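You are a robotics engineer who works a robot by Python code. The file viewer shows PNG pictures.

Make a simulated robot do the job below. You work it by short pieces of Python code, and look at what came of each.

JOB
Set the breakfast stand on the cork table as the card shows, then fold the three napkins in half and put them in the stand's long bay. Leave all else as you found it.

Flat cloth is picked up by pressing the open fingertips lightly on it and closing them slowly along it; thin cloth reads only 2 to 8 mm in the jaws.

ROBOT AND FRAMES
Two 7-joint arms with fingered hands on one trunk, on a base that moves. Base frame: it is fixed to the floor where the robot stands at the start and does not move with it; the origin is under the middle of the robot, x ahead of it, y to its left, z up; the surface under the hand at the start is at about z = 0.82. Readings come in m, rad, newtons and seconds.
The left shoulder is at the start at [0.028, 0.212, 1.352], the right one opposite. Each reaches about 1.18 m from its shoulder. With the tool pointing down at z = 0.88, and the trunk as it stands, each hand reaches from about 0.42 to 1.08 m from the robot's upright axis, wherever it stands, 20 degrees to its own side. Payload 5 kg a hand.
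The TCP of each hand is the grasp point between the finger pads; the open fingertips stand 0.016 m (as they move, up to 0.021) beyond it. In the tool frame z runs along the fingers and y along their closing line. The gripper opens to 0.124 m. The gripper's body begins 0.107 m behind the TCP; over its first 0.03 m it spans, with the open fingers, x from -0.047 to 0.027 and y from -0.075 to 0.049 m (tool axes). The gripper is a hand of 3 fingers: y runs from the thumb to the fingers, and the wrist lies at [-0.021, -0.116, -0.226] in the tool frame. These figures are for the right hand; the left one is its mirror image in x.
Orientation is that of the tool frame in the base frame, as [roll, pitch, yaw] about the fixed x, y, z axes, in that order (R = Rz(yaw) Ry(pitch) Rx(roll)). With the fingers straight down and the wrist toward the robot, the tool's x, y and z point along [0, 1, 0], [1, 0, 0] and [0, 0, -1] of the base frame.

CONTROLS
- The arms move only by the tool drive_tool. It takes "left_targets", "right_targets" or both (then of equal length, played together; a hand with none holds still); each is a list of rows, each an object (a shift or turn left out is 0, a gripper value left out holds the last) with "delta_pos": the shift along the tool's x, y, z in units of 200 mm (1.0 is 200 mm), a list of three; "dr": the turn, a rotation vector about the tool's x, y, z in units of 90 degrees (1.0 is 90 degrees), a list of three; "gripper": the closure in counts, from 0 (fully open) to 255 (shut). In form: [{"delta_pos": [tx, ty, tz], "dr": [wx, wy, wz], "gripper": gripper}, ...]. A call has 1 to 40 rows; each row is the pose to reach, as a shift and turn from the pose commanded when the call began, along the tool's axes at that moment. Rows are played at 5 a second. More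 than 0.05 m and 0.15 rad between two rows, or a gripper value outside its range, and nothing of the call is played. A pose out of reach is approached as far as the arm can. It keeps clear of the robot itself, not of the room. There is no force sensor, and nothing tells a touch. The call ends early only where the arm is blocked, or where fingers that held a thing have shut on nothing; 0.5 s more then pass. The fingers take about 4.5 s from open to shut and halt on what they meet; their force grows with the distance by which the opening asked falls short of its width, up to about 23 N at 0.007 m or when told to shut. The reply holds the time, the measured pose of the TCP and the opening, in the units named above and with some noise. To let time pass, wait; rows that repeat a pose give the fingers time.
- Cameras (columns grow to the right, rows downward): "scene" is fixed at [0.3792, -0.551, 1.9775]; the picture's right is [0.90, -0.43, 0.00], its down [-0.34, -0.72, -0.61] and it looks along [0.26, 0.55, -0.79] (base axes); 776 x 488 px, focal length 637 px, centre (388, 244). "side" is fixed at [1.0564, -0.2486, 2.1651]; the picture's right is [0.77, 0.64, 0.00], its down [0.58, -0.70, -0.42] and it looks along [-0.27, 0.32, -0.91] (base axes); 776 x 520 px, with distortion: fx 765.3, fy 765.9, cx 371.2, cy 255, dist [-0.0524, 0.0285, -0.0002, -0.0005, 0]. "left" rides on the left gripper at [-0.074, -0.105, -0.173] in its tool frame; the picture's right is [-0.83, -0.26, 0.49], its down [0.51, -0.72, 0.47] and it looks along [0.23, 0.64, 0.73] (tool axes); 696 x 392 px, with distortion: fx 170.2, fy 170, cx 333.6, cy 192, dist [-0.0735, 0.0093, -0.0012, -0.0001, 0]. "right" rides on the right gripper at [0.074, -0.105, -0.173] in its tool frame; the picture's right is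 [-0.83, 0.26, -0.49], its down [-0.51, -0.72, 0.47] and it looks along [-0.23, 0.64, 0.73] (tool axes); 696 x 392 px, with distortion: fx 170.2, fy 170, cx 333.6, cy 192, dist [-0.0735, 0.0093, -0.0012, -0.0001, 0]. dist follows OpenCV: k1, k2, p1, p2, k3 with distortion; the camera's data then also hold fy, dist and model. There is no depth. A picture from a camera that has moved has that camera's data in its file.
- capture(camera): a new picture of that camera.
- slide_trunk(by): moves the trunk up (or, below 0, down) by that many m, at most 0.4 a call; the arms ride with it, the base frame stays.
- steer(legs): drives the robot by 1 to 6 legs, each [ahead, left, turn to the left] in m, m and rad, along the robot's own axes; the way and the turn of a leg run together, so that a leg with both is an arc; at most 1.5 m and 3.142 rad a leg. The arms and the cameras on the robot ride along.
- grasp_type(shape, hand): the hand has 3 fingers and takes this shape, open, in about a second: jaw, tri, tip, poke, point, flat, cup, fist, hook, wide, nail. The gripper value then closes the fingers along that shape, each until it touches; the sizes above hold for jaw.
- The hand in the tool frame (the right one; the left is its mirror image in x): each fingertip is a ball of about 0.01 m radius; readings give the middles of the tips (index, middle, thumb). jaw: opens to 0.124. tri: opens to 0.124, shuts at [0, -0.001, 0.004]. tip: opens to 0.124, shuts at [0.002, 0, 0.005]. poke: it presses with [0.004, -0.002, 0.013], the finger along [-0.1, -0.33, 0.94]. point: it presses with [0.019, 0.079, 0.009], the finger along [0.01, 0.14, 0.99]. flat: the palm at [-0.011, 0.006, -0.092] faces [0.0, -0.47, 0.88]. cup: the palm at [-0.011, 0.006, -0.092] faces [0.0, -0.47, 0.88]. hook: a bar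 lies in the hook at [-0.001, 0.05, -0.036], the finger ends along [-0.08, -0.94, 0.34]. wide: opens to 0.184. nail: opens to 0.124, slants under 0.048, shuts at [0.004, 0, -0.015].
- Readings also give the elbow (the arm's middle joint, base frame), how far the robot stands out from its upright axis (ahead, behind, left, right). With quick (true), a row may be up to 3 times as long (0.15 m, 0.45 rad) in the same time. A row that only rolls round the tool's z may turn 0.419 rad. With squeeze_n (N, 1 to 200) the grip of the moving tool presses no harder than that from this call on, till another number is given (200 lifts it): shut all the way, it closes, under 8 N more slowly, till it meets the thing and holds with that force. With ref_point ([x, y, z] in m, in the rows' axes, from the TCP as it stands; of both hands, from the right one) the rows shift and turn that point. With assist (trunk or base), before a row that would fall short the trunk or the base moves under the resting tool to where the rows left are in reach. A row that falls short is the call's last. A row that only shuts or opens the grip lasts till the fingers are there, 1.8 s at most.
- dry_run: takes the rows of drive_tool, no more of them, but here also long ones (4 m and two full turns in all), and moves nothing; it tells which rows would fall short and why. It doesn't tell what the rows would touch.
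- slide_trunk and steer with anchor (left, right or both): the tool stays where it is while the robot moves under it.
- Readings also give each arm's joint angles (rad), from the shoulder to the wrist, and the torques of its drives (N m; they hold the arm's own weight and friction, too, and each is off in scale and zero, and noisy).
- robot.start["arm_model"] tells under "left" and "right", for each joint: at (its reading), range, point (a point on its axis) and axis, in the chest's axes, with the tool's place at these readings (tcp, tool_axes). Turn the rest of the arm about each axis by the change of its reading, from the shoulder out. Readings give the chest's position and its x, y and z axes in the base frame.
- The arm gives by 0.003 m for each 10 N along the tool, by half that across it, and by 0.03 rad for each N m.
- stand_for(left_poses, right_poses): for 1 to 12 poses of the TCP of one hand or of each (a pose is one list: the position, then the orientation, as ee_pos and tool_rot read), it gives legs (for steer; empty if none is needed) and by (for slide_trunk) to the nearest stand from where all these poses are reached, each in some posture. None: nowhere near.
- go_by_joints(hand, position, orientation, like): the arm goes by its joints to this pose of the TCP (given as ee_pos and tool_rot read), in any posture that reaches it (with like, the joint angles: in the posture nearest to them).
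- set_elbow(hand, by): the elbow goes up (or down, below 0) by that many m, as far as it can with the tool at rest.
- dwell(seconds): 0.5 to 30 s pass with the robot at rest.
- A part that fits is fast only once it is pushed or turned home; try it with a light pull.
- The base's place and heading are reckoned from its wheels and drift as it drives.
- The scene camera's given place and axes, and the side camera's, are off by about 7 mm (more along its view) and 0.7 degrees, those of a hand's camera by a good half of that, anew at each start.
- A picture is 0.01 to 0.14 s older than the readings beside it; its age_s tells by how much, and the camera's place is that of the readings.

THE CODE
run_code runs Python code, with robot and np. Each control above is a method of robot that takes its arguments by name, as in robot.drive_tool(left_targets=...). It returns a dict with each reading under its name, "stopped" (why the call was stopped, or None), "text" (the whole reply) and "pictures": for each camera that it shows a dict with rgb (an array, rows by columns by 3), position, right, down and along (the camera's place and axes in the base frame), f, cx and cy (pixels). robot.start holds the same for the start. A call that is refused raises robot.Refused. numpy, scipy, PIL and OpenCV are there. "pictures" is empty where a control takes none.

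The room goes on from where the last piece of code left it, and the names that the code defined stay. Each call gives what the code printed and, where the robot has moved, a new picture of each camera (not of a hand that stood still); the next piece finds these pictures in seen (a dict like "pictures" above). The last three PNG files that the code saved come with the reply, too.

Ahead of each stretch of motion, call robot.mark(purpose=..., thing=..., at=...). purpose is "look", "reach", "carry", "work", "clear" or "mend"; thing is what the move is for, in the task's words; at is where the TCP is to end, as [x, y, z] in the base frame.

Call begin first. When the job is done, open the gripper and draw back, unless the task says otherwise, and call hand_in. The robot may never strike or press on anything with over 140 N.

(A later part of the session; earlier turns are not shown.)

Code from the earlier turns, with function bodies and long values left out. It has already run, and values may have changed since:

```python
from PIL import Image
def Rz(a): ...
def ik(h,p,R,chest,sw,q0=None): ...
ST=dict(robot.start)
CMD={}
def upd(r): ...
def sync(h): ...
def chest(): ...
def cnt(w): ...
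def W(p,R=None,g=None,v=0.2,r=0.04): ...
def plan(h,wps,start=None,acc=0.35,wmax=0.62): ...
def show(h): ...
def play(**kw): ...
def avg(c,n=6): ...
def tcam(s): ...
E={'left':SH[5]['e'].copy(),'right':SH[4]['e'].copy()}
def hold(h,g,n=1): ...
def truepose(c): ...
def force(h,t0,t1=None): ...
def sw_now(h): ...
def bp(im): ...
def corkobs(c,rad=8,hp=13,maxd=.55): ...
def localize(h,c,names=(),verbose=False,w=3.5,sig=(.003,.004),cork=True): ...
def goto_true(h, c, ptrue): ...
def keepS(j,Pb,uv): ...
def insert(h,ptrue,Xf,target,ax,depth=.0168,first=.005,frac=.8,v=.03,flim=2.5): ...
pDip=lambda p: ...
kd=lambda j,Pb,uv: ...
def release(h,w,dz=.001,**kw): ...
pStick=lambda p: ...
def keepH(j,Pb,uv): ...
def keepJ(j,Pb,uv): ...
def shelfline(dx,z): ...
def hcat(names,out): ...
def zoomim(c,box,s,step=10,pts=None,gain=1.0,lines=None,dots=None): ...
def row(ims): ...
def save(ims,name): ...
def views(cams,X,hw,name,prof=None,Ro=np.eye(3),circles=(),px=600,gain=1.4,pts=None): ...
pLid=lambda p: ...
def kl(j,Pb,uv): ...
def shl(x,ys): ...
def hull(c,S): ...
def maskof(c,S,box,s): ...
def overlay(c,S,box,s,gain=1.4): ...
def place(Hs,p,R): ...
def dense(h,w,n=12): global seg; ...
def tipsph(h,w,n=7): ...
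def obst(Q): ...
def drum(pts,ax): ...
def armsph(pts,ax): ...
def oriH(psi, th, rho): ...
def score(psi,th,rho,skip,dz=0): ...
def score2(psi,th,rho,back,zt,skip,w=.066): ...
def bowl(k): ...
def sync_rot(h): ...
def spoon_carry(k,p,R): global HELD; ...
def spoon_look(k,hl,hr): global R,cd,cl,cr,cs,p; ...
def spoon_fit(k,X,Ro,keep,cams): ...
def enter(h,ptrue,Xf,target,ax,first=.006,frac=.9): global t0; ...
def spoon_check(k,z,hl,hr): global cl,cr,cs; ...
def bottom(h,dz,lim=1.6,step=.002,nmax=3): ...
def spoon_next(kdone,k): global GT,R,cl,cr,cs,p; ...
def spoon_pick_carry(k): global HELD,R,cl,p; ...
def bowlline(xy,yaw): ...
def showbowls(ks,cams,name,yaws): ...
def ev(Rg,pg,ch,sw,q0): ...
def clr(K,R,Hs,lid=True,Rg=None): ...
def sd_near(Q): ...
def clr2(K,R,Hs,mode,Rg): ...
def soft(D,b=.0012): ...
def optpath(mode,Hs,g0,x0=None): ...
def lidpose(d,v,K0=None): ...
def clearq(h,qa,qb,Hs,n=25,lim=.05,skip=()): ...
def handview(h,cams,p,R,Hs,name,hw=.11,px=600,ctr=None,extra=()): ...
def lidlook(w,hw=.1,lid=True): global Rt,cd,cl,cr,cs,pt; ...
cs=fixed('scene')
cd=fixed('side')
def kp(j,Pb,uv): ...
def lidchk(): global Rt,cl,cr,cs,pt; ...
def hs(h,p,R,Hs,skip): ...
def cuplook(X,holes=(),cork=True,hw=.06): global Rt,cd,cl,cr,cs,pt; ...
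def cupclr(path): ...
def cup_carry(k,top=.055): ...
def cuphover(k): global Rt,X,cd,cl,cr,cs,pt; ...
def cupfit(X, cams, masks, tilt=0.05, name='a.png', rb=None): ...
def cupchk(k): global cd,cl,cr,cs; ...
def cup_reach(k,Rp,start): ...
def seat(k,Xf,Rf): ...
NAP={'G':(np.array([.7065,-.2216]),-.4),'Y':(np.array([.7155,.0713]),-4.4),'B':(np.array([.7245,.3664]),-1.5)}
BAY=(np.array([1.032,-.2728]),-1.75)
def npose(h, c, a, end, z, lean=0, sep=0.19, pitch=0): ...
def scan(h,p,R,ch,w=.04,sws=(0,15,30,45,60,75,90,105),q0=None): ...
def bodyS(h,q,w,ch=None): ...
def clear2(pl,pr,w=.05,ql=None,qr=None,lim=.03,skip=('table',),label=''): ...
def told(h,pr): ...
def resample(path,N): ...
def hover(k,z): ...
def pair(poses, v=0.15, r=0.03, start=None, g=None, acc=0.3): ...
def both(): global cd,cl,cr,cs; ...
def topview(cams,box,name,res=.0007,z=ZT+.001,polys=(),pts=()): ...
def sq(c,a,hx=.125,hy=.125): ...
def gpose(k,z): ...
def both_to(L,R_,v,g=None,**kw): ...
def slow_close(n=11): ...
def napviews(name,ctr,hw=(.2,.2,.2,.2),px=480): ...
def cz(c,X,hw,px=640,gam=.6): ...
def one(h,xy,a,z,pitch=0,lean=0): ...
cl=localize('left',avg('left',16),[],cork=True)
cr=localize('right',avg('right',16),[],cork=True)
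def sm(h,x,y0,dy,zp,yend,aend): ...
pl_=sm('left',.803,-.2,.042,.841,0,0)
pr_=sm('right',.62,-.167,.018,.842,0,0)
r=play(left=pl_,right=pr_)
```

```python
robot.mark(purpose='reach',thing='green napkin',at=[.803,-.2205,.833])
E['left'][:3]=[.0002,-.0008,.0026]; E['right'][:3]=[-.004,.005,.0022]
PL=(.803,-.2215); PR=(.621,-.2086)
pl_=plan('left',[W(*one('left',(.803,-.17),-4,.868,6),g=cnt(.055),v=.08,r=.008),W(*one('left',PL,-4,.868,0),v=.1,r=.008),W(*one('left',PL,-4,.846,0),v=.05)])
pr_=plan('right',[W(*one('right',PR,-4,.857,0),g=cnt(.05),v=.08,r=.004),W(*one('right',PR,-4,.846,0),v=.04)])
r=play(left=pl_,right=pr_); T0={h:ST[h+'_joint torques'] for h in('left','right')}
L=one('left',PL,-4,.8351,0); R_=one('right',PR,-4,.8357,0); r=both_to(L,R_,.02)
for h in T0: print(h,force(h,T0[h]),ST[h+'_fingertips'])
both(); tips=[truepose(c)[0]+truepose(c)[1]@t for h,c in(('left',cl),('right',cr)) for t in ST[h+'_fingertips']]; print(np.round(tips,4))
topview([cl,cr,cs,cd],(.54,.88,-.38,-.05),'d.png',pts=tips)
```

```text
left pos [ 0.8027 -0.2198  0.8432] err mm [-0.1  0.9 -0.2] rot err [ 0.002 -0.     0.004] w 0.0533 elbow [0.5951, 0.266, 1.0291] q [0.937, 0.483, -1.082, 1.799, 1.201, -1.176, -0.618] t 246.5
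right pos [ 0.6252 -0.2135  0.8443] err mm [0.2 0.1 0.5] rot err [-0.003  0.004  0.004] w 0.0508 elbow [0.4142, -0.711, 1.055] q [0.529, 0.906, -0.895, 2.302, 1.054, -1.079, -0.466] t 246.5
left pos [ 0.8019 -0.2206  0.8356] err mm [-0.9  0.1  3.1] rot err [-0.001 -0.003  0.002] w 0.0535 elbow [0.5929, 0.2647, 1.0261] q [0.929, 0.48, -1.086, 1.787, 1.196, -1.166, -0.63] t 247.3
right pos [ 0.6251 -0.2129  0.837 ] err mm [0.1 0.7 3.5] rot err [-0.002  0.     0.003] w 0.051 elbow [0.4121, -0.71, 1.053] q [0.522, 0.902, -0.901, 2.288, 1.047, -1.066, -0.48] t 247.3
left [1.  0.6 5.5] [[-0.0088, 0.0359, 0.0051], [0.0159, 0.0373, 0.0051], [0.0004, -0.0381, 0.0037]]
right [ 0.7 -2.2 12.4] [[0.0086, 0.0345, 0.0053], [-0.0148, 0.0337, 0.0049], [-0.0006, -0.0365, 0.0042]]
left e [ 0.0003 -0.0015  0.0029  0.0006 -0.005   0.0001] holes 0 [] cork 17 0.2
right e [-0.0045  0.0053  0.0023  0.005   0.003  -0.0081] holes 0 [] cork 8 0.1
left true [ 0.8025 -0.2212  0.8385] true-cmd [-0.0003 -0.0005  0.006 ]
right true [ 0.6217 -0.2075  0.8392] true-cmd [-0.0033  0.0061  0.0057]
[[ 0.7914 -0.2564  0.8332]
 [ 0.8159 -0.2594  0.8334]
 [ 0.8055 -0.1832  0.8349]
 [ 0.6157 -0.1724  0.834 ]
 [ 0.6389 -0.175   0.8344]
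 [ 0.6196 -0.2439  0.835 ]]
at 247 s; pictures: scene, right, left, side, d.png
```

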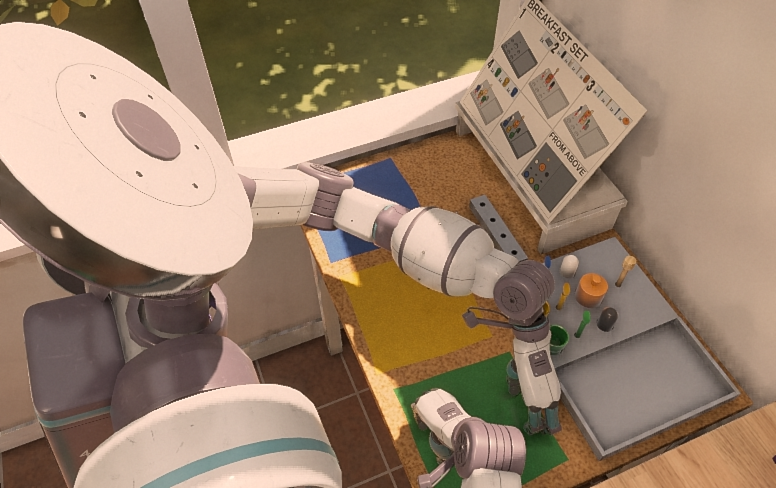

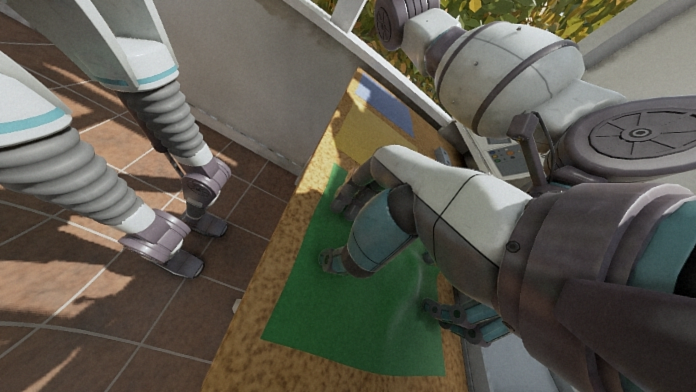

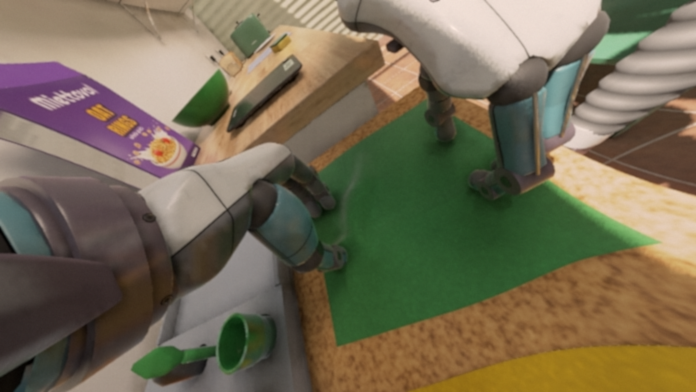

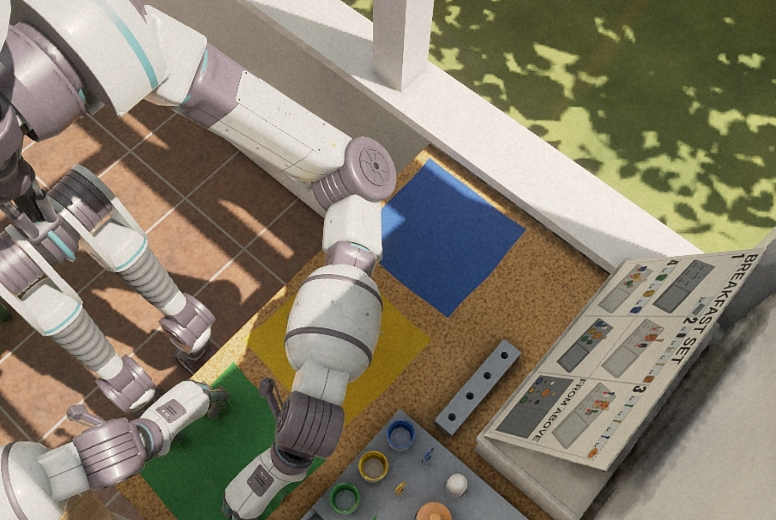

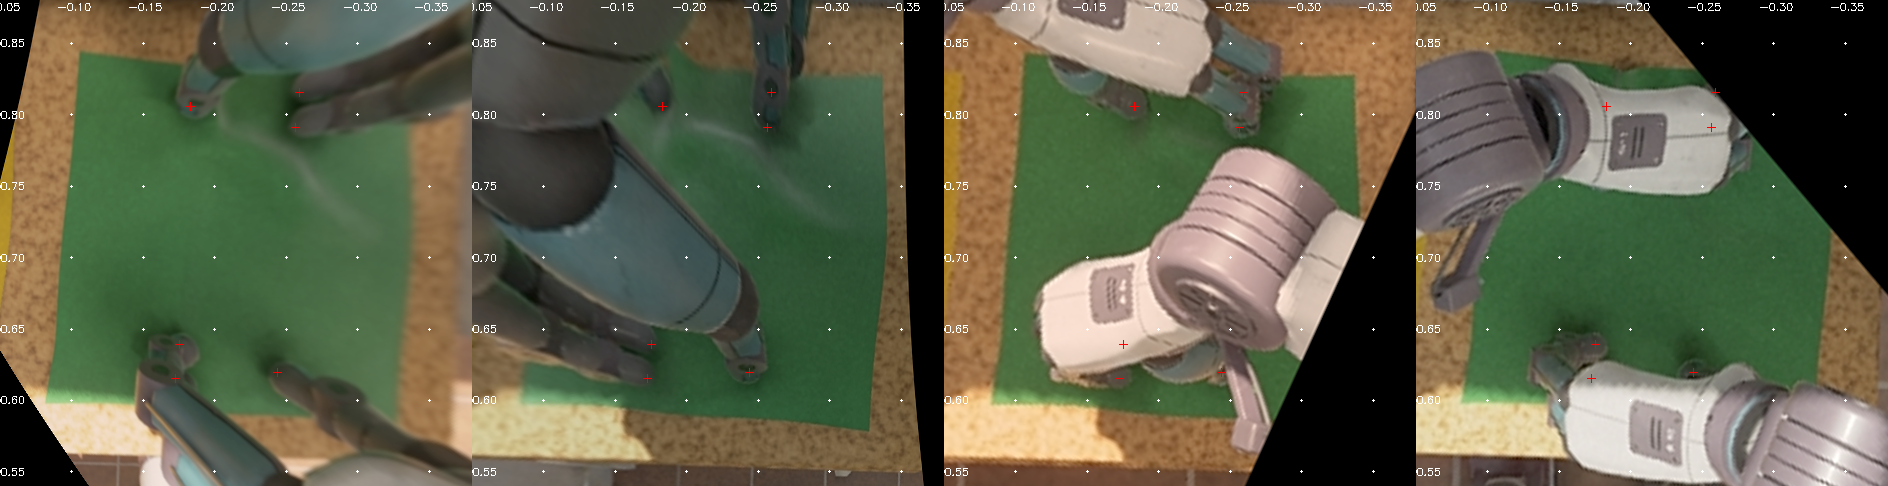

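```python
robot.mark(purpose='work',thing='green napkin',at=[.803,-.2205,.833])
r=play(left=hold('left',cnt(.035)),right=hold('right',cnt(.032)),squeeze_n=20)
def state():
    for h in T0: print(h,force(h,T0[h]),ST[h+'_fingertips'])
    both(); global tips; tips=[truepose(c)[0]+truepose(c)[1]@t for h,c in(('left',cl),('right',cr)) for t in ST[h+'_fingertips']]; print(np.round(tips,4))
state(); topview([cl,cr,cs,cd],(.54,.88,-.38,-.05),'e.png',pts=tips)
```

```text
left pos [ 0.802  -0.2198  0.8335] err mm [-0.8  0.9  1. ] rot err [ 0.001 -0.002  0.002] w 0.0263 elbow [0.5919, 0.2661, 1.0253] q [0.929, 0.48, -1.087, 1.787, 1.196, -1.164, -0.63] t 249.0
right pos [ 0.6251 -0.213   0.8345] err mm [0.1 0.6 1. ] rot err [-0.001 -0.002  0.003] w 0.0266 elbow [0.4111, -0.7099, 1.053] q [0.518, 0.904, -0.901, 2.288, 1.042, -1.059, -0.482] t 249.0
left [-0.4 -0.6  1.3] [[-0.0082, 0.0159, 0.0033], [0.0162, 0.0189, 0.0034], [-0.0007, -0.0133, 0.0004]]
right [ 0.4  3.3 -0.2] [[0.0083, 0.0136, 0.0023], [-0.0147, 0.0174, 0.0026], [0.0015, -0.0077, -0.0009]]
left e [ 0.0001 -0.0015  0.0028  0.0005 -0.0064  0.0002] holes 0 [] cork 25 0.13
right e [-0.0042  0.006   0.0023  0.0057  0.0029 -0.0116] holes 0 [] cork 11 0.07
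left true [ 0.8026 -0.2209  0.8378] true-cmd [-0.0002 -0.0002  0.0053]
right true [ 0.6217 -0.2061  0.8386] true-cmd [-0.0033  0.0075  0.0051]
[[ 0.7934 -0.2362  0.8343]
 [ 0.8175 -0.2408  0.8345]
 [ 0.8028 -0.2076  0.8374]
 [ 0.6145 -0.1919  0.8364]
 [ 0.6378 -0.1899  0.8362]
 [ 0.6196 -0.2137  0.8395]]
at 250 s; pictures: scene, right, left, side, e.png
```

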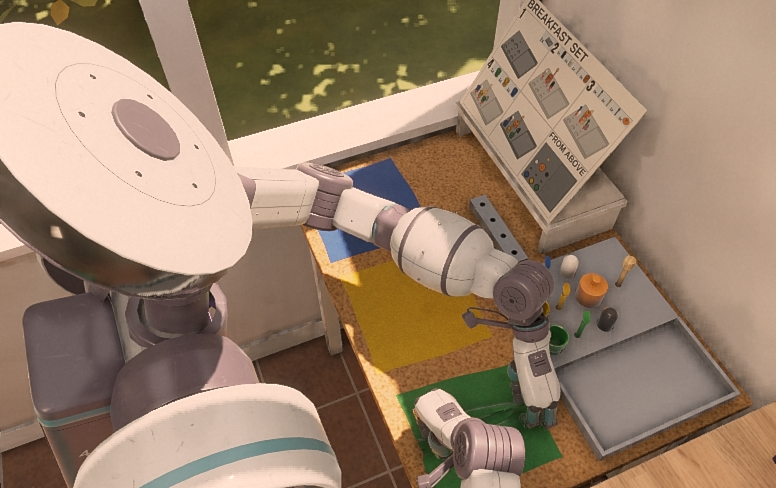

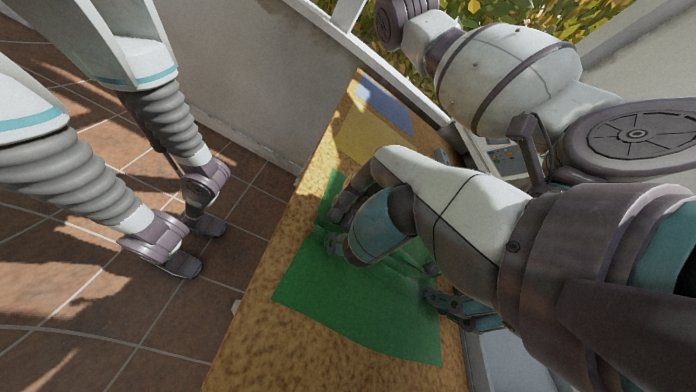

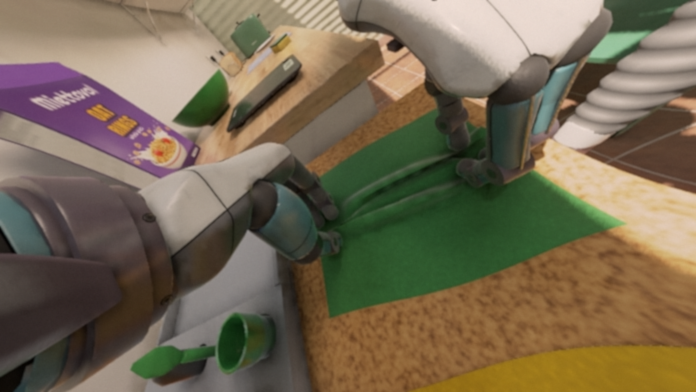

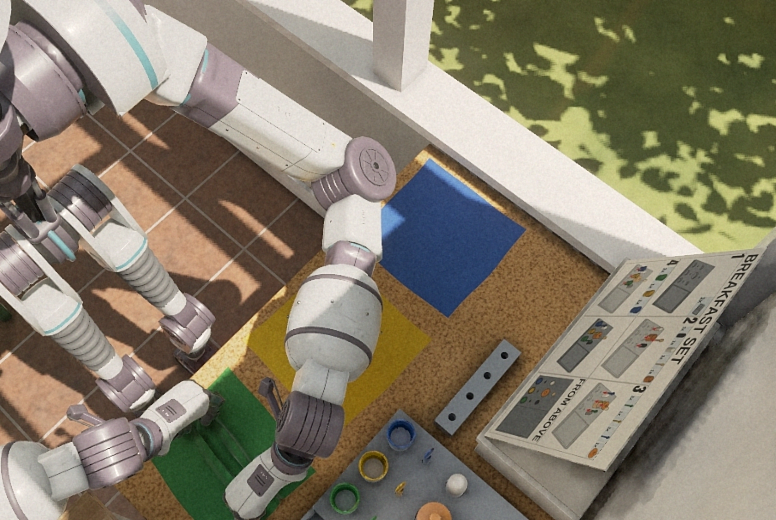

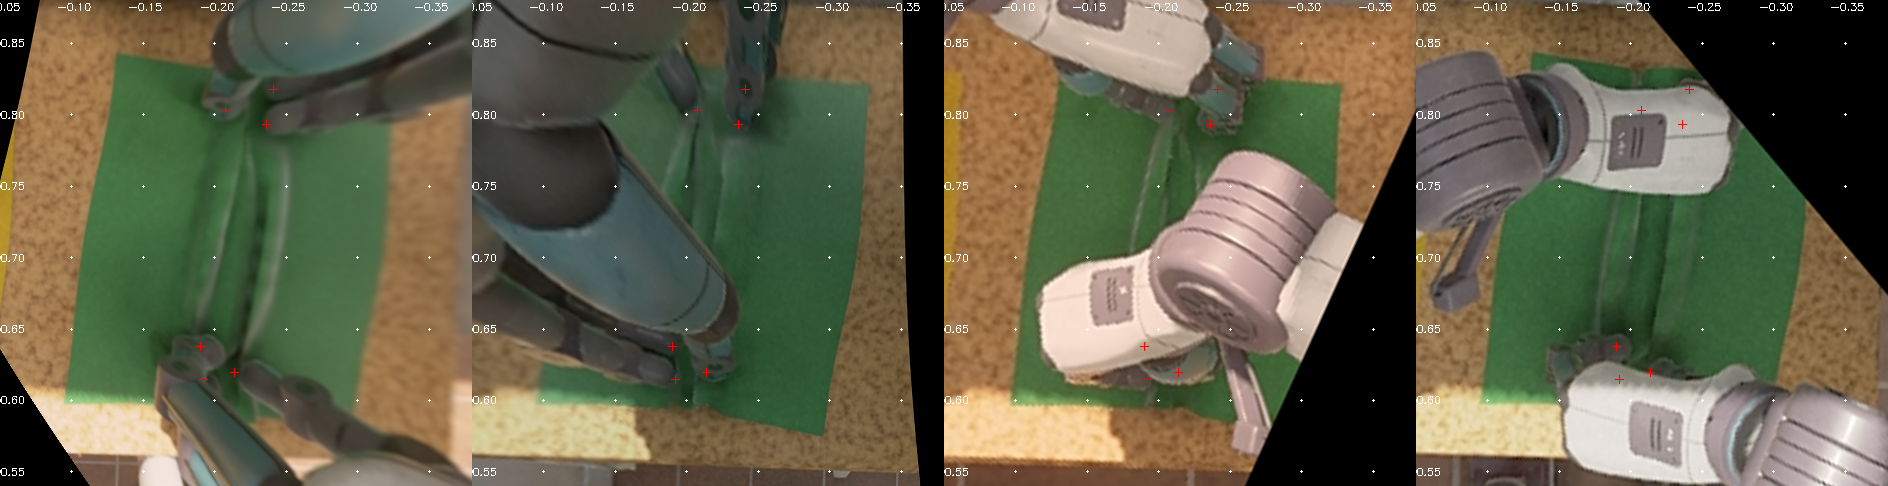

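```python
r=play(left=hold('left',255,2),right=hold('right',255,2),squeeze_n=20); print(ST['left_fingertips'],ST['right_fingertips'])
if not r['stopped']:
    r=both_to((CMD['left'][0]+[0,0,.05],None),(CMD['right'][0]+[0,0,.05],None),.06)
if r['stopped']: sync('left'); sync('right')
state(); topview([cl,cr,cs,cd],(.54,.88,-.38,-.05),'d.png',pts=tips); napviews('a.png',[.7065,-.215,.85],px=700)
```

```text
left pos [ 0.8019 -0.2197  0.8338] err mm [-0.9  1.   1.3] rot err [ 0.002 -0.002  0.004] w 0.0108 elbow [0.592, 0.2659, 1.0259] q [0.929, 0.48, -1.087, 1.787, 1.196, -1.164, -0.63] t 250.8
right pos [ 0.625  -0.2125  0.8354] err mm [0.  1.1 1.9] rot err [ 0.002 -0.001  0.002] w 0.0085 elbow [0.4111, -0.7099, 1.053] q [0.517, 0.904, -0.901, 2.286, 1.045, -1.058, -0.482] t 250.8
[[-0.008, 0.0107, 0.0035], [0.0145, 0.0076, 0.0021], [-0.0012, -0.0067, 0.0009]] [[0.0082, 0.0092, 0.0028], [-0.0161, 0.0079, 0.0025], [0.0007, -0.0029, -0.0003]]
STOPPED: stopped in row 5 (right hand): the held thing left the tool; the commanded pose is now the measured one
clock: 252.5
left_ee_pos: [0.8023, -0.2201, 0.883]
left_tool_rot: [-3.139, -0.002, -0.066]
left_gripper_width: 0.001
left_shape: jaw
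left_fingertips: [[-0.008, 0.0086, 0.0055], [0.0155, 0.0048, 0.0028], [-0.0005, -0.0078, 0.0017]]
left_joint angles: [0.972, 0.489, -1.061, 1.85, 1.218, -1.223, -0.569]
left_joint torques: [36.35, 4.0, 13.71, 10.13, 0.54, 0.63, 0.49]
left_elbow: [0.606, 0.2689, 1.0411]
right_ee_pos: [0.625, -0.2134, 0.8836]
right_tool_rot: [3.141, 0.001, 3.074]
right_gripper_width: 0.0
right_shape: jaw
right_fingertips: [[0.0086, 0.0066, 0.0051], [-0.0157, 0.0032, 0.0043], [0.0004, -0.0061, 0.0035]]
right_joint angles: [0.567, 0.922, -0.867, 2.363, 1.089, -1.124, -0.417]
right_joint torques: [24.81, 15.25, 16.02, 10.42, 0.92, 1.13, 0.11]
right_elbow: [0.4239, -0.7159, 1.0659]
left joints allow a turn about the tool's z of: [2.967, -1.222]
right joints allow a turn about the tool's z of: [0.698, -1.92]
trunk travel left (down, up): [-0.535, 0.029]
robot x, y, heading: [0.2706, -0.1418, 0.006]
stands out: [0.62, 0.26, 0.49, 0.67]
chest position: [0.2793, -0.14, 1.3567]
chest axes: [[0.973, 0.002, -0.2308], [-0.0021, 1.0, 0.0], [0.2308, 0.0005, 0.973]]
stopped in row 5 (right hand): the held thing left the tool; the commanded pose is now the measured one
left pos [ 0.8023 -0.2201  0.883 ] err mm [-0.5  0.6  0.5] rot err [ 0.002 -0.002  0.004] w 0.001 elbow [0.606, 0.2689, 1.0411] q [0.972, 0.489, -1.061, 1.85, 1.218, -1.223, -0.569] t 252.5
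right pos [ 0.625  -0.2134  0.8836] err mm [0.  0.2 0.1] rot err [ 0.001 -0.001  0.002] w 0.0 elbow [0.4239, -0.7159, 1.0659] q [0.567, 0.922, -0.867, 2.363, 1.089, -1.124, -0.417] t 252.5
left [ 0.  -1.  -0.7] [[-0.008, 0.0086, 0.0055], [0.0155, 0.0048, 0.0028], [-0.0005, -0.0078, 0.0017]]
right [-0.1  1.1 -0.8] [[0.0086, 0.0066, 0.0051], [-0.0157, 0.0032, 0.0043], [0.0004, -0.0061, 0.0035]]
left e [ 0.0002 -0.0016  0.0021  0.0011 -0.0054  0.0004] holes 0 [] cork 30 0.07
right e [-0.0041  0.0059  0.0019  0.004   0.0031 -0.0109] holes 0 [] cork 16 0.1
left true [ 0.8027 -0.2208  0.8849] true-cmd [ 0.0004 -0.0007  0.0019]
right true [ 0.6218 -0.2078  0.8855] true-cmd [-0.0032  0.0056  0.0019]
[[ 0.7942 -0.2289  0.8793]
 [ 0.8179 -0.2266  0.8823]
 [ 0.8027 -0.213   0.8833]
 [ 0.6137 -0.2005  0.8804]
 [ 0.6377 -0.2058  0.8812]
 [ 0.6209 -0.2138  0.882 ]]
at 253 s; pictures: scene, right, left, side, d.png, a.png
```

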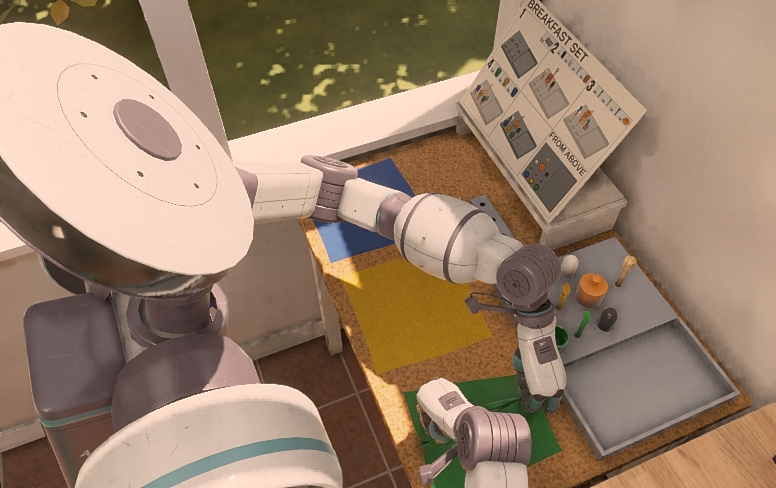

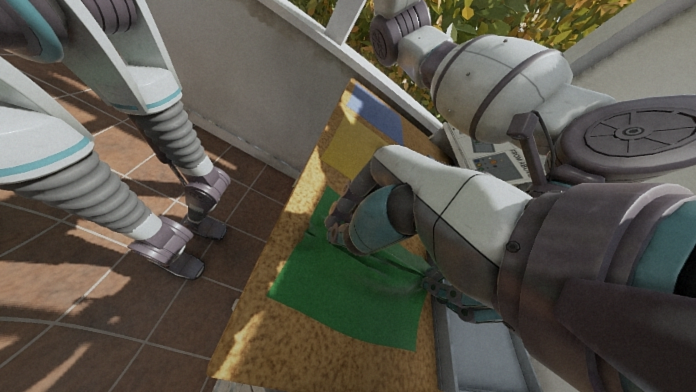

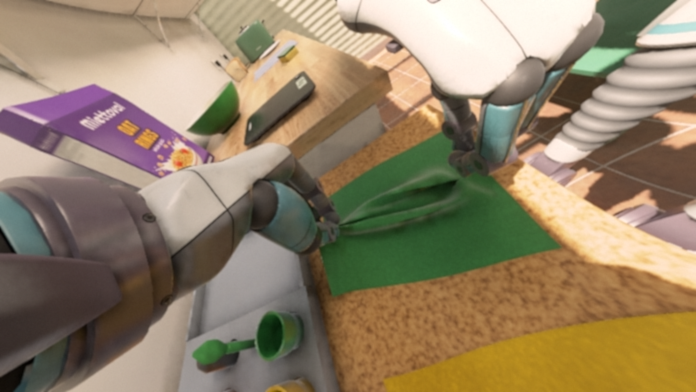

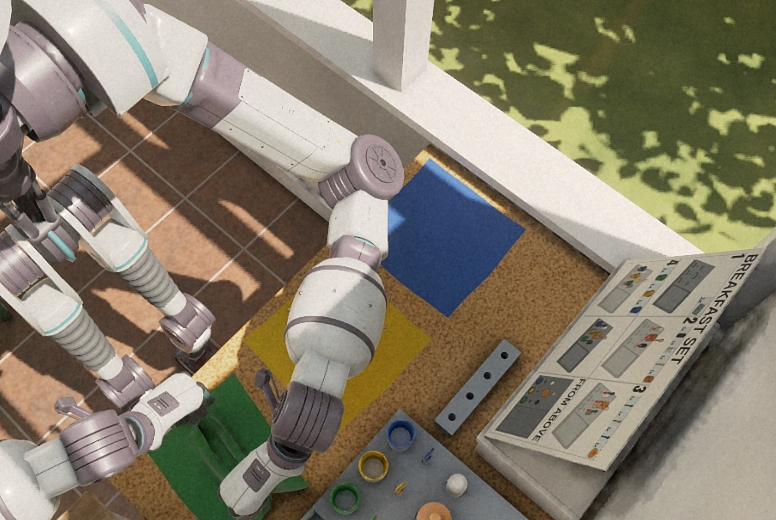

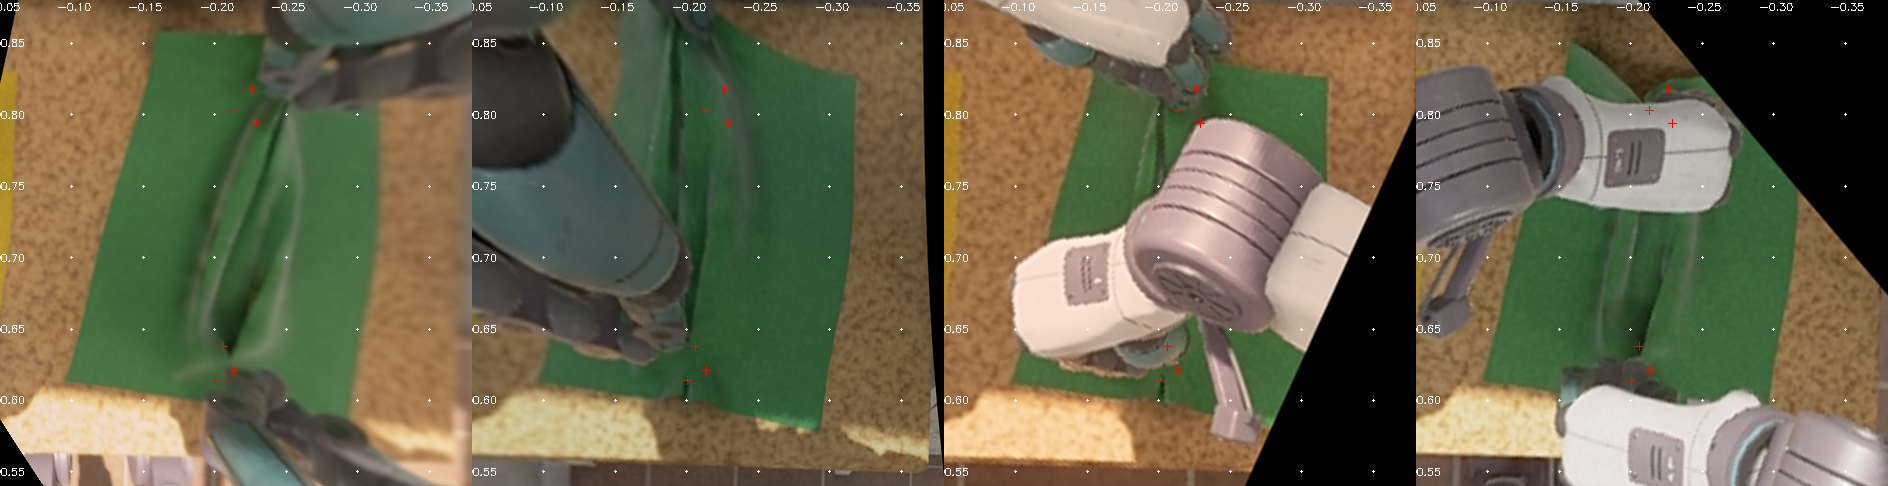

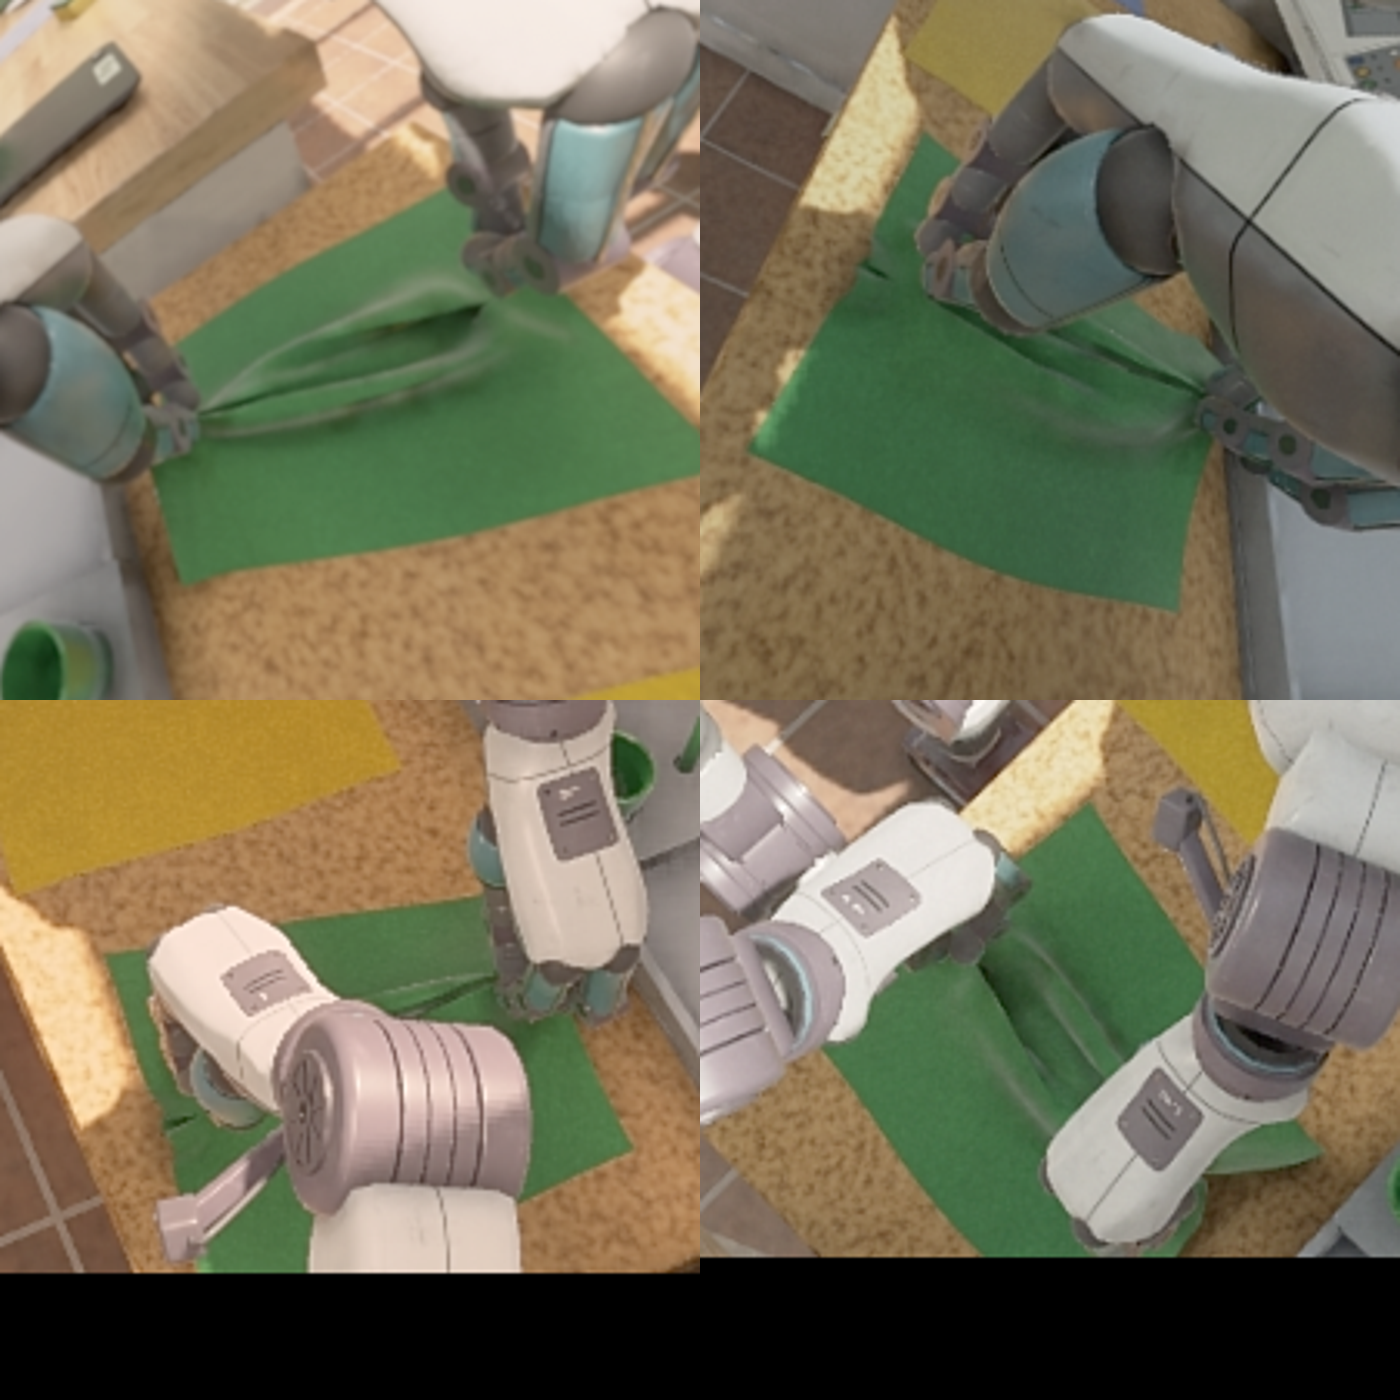

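```python
cl=localize('left',avg('left',16),[],cork=True); cr=localize('right',avg('right',16),[],cork=True)
Image.fromarray(np.vstack([np.hstack([cz(c,[.605,-.205,.835],.045) for c in(cr,cs)]+[cz(cl,[.68,-.21,.84],.07)]),np.hstack([cz(cl,[.80,-.22,.87],.05),cz(cr,[.8,-.22,.86],.07),cz(cd,[.7,-.21,.84],.09)])])).save('b.png')
```

```text
left e [ 0.0002 -0.0016  0.0021  0.0011 -0.0053  0.0005] holes 0 [] cork 30 0.07
right e [-0.0041  0.0059  0.0019  0.0044  0.0029 -0.0109] holes 0 [] cork 16 0.1
at 253 s; pictures: b.png
```

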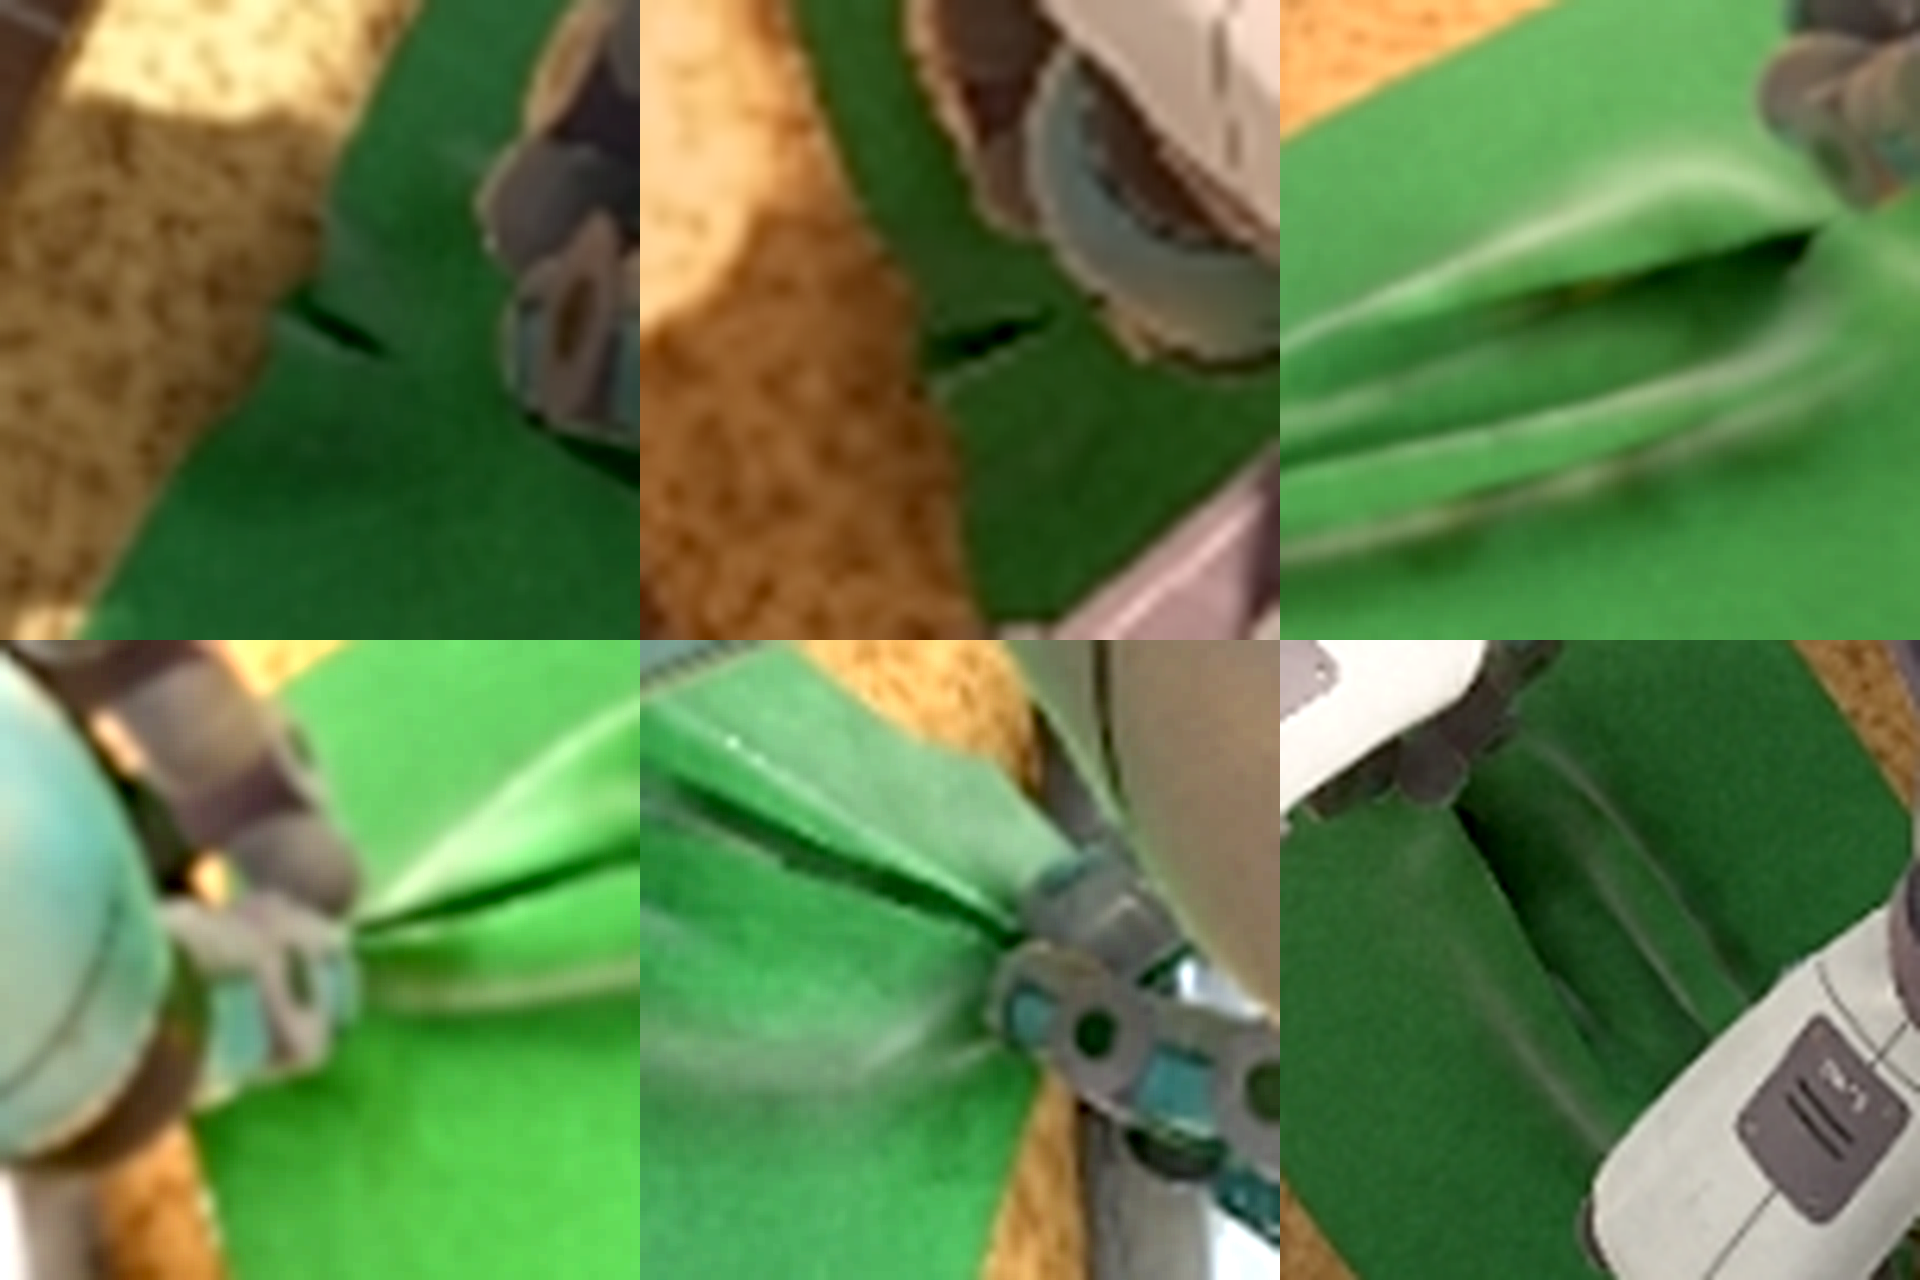

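```python
sync('left'); sync('right'); SEP=.192; WN=.05
def ppose(k,z,off=-.029,pl=1.,pr=.7,zr=None):
    c,a=NAP[k]; c=c+(Rz(a)@[0,off,0])[:2]
    return told('left',npose('left',c,a,1,z,0,SEP,pl)),told('right',npose('right',c,a,-1,z if zr is None else zr,0,SEP,pr))
pL,RL=CMD['left']; pR,RR=CMD['right']
rel=plan('left',[W(pL+[0,0,-.032],v=.06)]); stL=rel[-1][:2]
hl,hr=ppose('Y',.86)
pl_=plan('left',[W(stL[0]+[0,0,.04],g=cnt(WN),v=.1,r=.02),W(hl[0]+[0,-.02,.03],hl[1],v=.2,r=.02),W(*hl,v=.1)],start=stL)
pr_=plan('right',[W(hr[0]+[0,-.02,.03],hr[1],g=cnt(WN),v=.17,r=.02),W(*hr,v=.1)]); pr_=[(pR,RR,cnt(WN))]*2+pr_
ql,qr=clear2(pl_,pr_,lim=.06,label='to Y'); print(sw_now('left'),sw_now('right'))
```

```text
to Y rows 13 | l sw 55..70 end 70 lim 0.60(j4) | r sw 37..64 end 37 lim 0.15(j4) [('rarm:counter', 0.008, 11), ('larm:post', 0.052, 11), ('lhand:stand', 0.054, 11)]
55.628469052212665 64.96164006114417
at 253 s; pictures: none, as the robot has not moved
```

```python
def carry(k,start,sep2=.18):
    global SEP
    c,a=NAP[k]; c=c+(Rz(a)@[0,-.029,0])[:2]; s0=SEP; SEP=sep2
    P_=[(c+[.03,-.01],a,.995,2,0),(np.array([.77,-.24]),BAY[1],.995,4,0),(BAY[0]+[-.005,.03],BAY[1],.995,10,0),(BAY[0]+[-.005,.07],BAY[1],.965,10,0),(BAY[0]+[-.005,-.05],BAY[1],.853,10,5)]
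    if k=='G': P_.pop(1)
    out=pair(P_,start=start); SEP=s0; return out
for sr in (80,95):
    qr0,pts,_=ik('right',pR,RR,chest(),sr,ST['right_joint angles']); print('elbow',pts[3].round(3),qr0.round(2))
    ql,qr=clear2(pl_,pr_,qr=qr0,lim=.05,label='to Y')
    A=carry('Y',(hl,hr)); ql,qr=clear2(*A,w=.01,ql=ql,qr=qr,lim=.04,label='Y-bay',skip=('table','stand'))
    for k in 'GB':
        h2=ppose(k,.86); st=(A[0][-1][:2],A[1][-1][:2]); c,a=NAP[k]
        Bk=pair([(BAY[0]+[-.01,-.04],BAY[1],.96,10,0),(np.array([.75,-.24]),-1,.95,0,0)]+([(c+[0,-.04],a,.93,0,0)] if k=='B' else [])+[(c+[0,-.029],a,.86,0,0)],start=st,v=.2)
        q1,q2=clear2(*Bk,ql=ql,qr=qr,lim=.04,label='bay-'+k,skip=('table','stand'))
        C=carry(k,(Bk[0][-1][:2],Bk[1][-1][:2])); clear2(*C,w=.01,ql=q1,qr=q2,lim=.04,label=k+'-bay',skip=('table','stand'))
```

```text
elbow [ 0.485 -0.744  1.149] [ 0.94  1.03 -1.3   2.36  1.1  -0.9  -0.28]
to Y rows 13 | l sw 55..70 end 70 lim 0.60(j4) | r sw 54..79 end 54 lim 0.15(j4) [('rarm:counter', 0.024, 12)]
Y-bay rows 31 | l sw 47..70 end 47 lim 0.36(j2) | r sw 55..75 end 73 lim 0.16(j4) [('lhand:counter', 0.014, 30), ('rarm:counter', 0.026, 0), ('rhand:spG', 0.037, 24)]
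bay-G rows 16 | l sw 47..56 end 55 lim 0.37(j2) | r sw 71..82 end 82 lim 0.16(j4) [('lhand:counter', 0.005, 0), ('rhand:counter', 0.032, 0)]
G-bay rows 23 | l sw 47..55 end 47 lim 0.36(j2) | r sw 67..82 end 73 lim 0.10(j4) [('lhand:counter', 0.014, 22), ('rhand:spG', 0.037, 16)]
bay-B rows 29 | l sw 47..86 end 86 lim 0.37(j2) | r sw 46..77 end 46 lim 0.15(j4) [('larm:post', -0.031, 25), ('lhand:counter', 0.005, 0), ('larm:pane', 0.023, 25), ('rhand:counter', 0.032, 0), ('rarm:counter', 0.038, 20)]
B-bay rows 41 | l sw 48..85 end 48 lim 0.37(j2) | r sw 46..71 end 68 lim 0.17(j4) [('larm:post', -0.033, 4), ('lhand:counter', 0.014, 40), ('larm:pane', 0.021, 4), ('rhand:spG', 0.037, 34)]
elbow [ 0.548 -0.745  1.236] [ 1.4   1.04 -1.81  2.36  1.06 -0.68 -0.12]
to Y rows 13 | l sw 55..70 end 70 lim 0.60(j4) | r sw 75..94 end 75 lim 0.15(j4) []
Y-bay rows 31 | l sw 47..70 end 47 lim 0.36(j2) | r sw 75..92 end 92 lim 0.16(j4) [('lhand:counter', 0.014, 30), ('rhand:spG', 0.037, 24)]
bay-G rows 16 | l sw 47..56 end 55 lim 0.37(j2) | r sw 89..96 end 96 lim 0.16(j4) [('lhand:counter', 0.005, 0), ('rhand:counter', 0.032, 0)]
G-bay rows 23 | l sw 47..55 end 47 lim 0.36(j2) | r sw 88..96 end 92 lim 0.10(j4) [('lhand:counter', 0.014, 22), ('rhand:spG', 0.037, 16)]
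bay-B rows 29 | l sw 47..86 end 86 lim 0.37(j2) | r sw 68..92 end 68 lim 0.15(j4) [('larm:post', -0.031, 25), ('lhand:counter', 0.005, 0), ('larm:pane', 0.023, 25), ('rhand:counter', 0.032, 0)]
B-bay rows 41 | l sw 48..85 end 48 lim 0.37(j2) | r sw 68..88 end 88 lim 0.17(j4) [('larm:post', -0.033, 4), ('lhand:counter', 0.014, 40), ('larm:pane', 0.021, 4), ('rhand:spG', 0.037, 34)]
at 253 s; pictures: none, as the robot has not moved
```

```python
robot.mark(purpose='clear',thing='green napkin',at=[.802,-.22,.851])
r=play(left=rel+[(*stL,cnt(.03))])
if r['stopped']: sync('left')
robot.mark(purpose='reach',thing='yellow napkin',at=[float(v) for v in ppose('Y',.837)[0][0]])
r=upd(robot.set_elbow(hand='right',by=.15)); show('right'); print(sw_now('right'))
stL=CMD['left']
pl_=plan('left',[W(stL[0]+[0,0,.04],g=cnt(WN),v=.1,r=.02),W(hl[0]+[0,-.02,.03],hl[1],v=.2,r=.02),W(*hl,v=.1)])
pr_=[(pR,RR,cnt(WN))]*2+plan('right',[W(hr[0]+[0,-.02,.03],hr[1],g=cnt(WN),v=.17,r=.02),W(*hr,v=.1)])
clear2(pl_,pr_,lim=.05)
r=play(left=pl_,right=pr_); print(sw_now('left'),sw_now('right'))
T0={h:ST[h+'_joint torques'] for h in('left','right')}; state()
topview([cl,cr,cs,cd],(.54,.88,-.1,.24),'e.png',pts=tips,polys=[sq(*NAP['Y'])])
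```

```text
left pos [ 0.8026 -0.2201  0.8511] err mm [0.3 0.  0.1] rot err [ 0. -0.  0.] w 0.029 elbow [0.5971, 0.2661, 1.03] q [0.942, 0.482, -1.075, 1.81, 1.201, -1.187, -0.609] t 254.6
right pos [ 0.6249 -0.2136  0.8839] err mm [-0.1 -0.2  0.3] rot err [ 0.003 -0.     0.   ] w 0.0 elbow [0.5289, -0.7479, 1.2111] q [1.26, 1.051, -1.66, 2.361, 1.08, -0.742, -0.175] t 257.0
90.64813645321121
 rows 13 | l sw 55..70 end 70 lim 0.60(j4) | r sw 69..90 end 69 lim 0.15(j4) []
left pos [0.8089 0.0359 0.8576] err mm [0.1 0.1 0.2] rot err [-0.    -0.002 -0.   ] w 0.0482 elbow [0.493, 0.43, 1.0999] q [0.82, 0.901, -0.88, 1.854, 1.553, -1.18, -1.016] t 260.1
right pos [0.6209 0.0442 0.8583] err mm [-0.7 -0.6  0.5] rot err [-0.     0.004  0.   ] w 0.0484 elbow [0.666, -0.5121, 1.0869] q [1.18, 0.417, -1.62, 2.121, 0.782, -0.997, 0.253] t 260.1
70.27239933669469 69.52201587279428
left [-0. -0. -0.] [[-0.0093, 0.0344, 0.0044], [0.016, 0.035, 0.0059], [-0.001, -0.0362, 0.0047]]
right [-0. -0. -0.] [[0.0077, 0.0341, 0.0054], [-0.0163, 0.035, 0.0048], [-0.0013, -0.0362, 0.0042]]
left e [ 0.0007 -0.0018  0.002  -0.0009 -0.0048  0.0012] holes 0 [] cork 34 0.1
right e [-0.0042  0.0021  0.0017  0.0024  0.0029 -0.0026] holes 0 [] cork 40 0.07
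left true [0.8101 0.0347 0.8594] true-cmd [ 0.0013 -0.0012  0.002 ]
right true [0.6176 0.0465 0.8597] true-cmd [-0.0039  0.0017  0.0019]
[[ 0.7983  0.001   0.8555]
 [ 0.8235 -0.0015  0.8543]
 [ 0.8119  0.0707  0.8541]
 [ 0.6126  0.081   0.8539]
 [ 0.6366  0.08    0.8544]
 [ 0.616   0.0102  0.8559]]
at 260 s; pictures: scene, right, left, side, e.png
```

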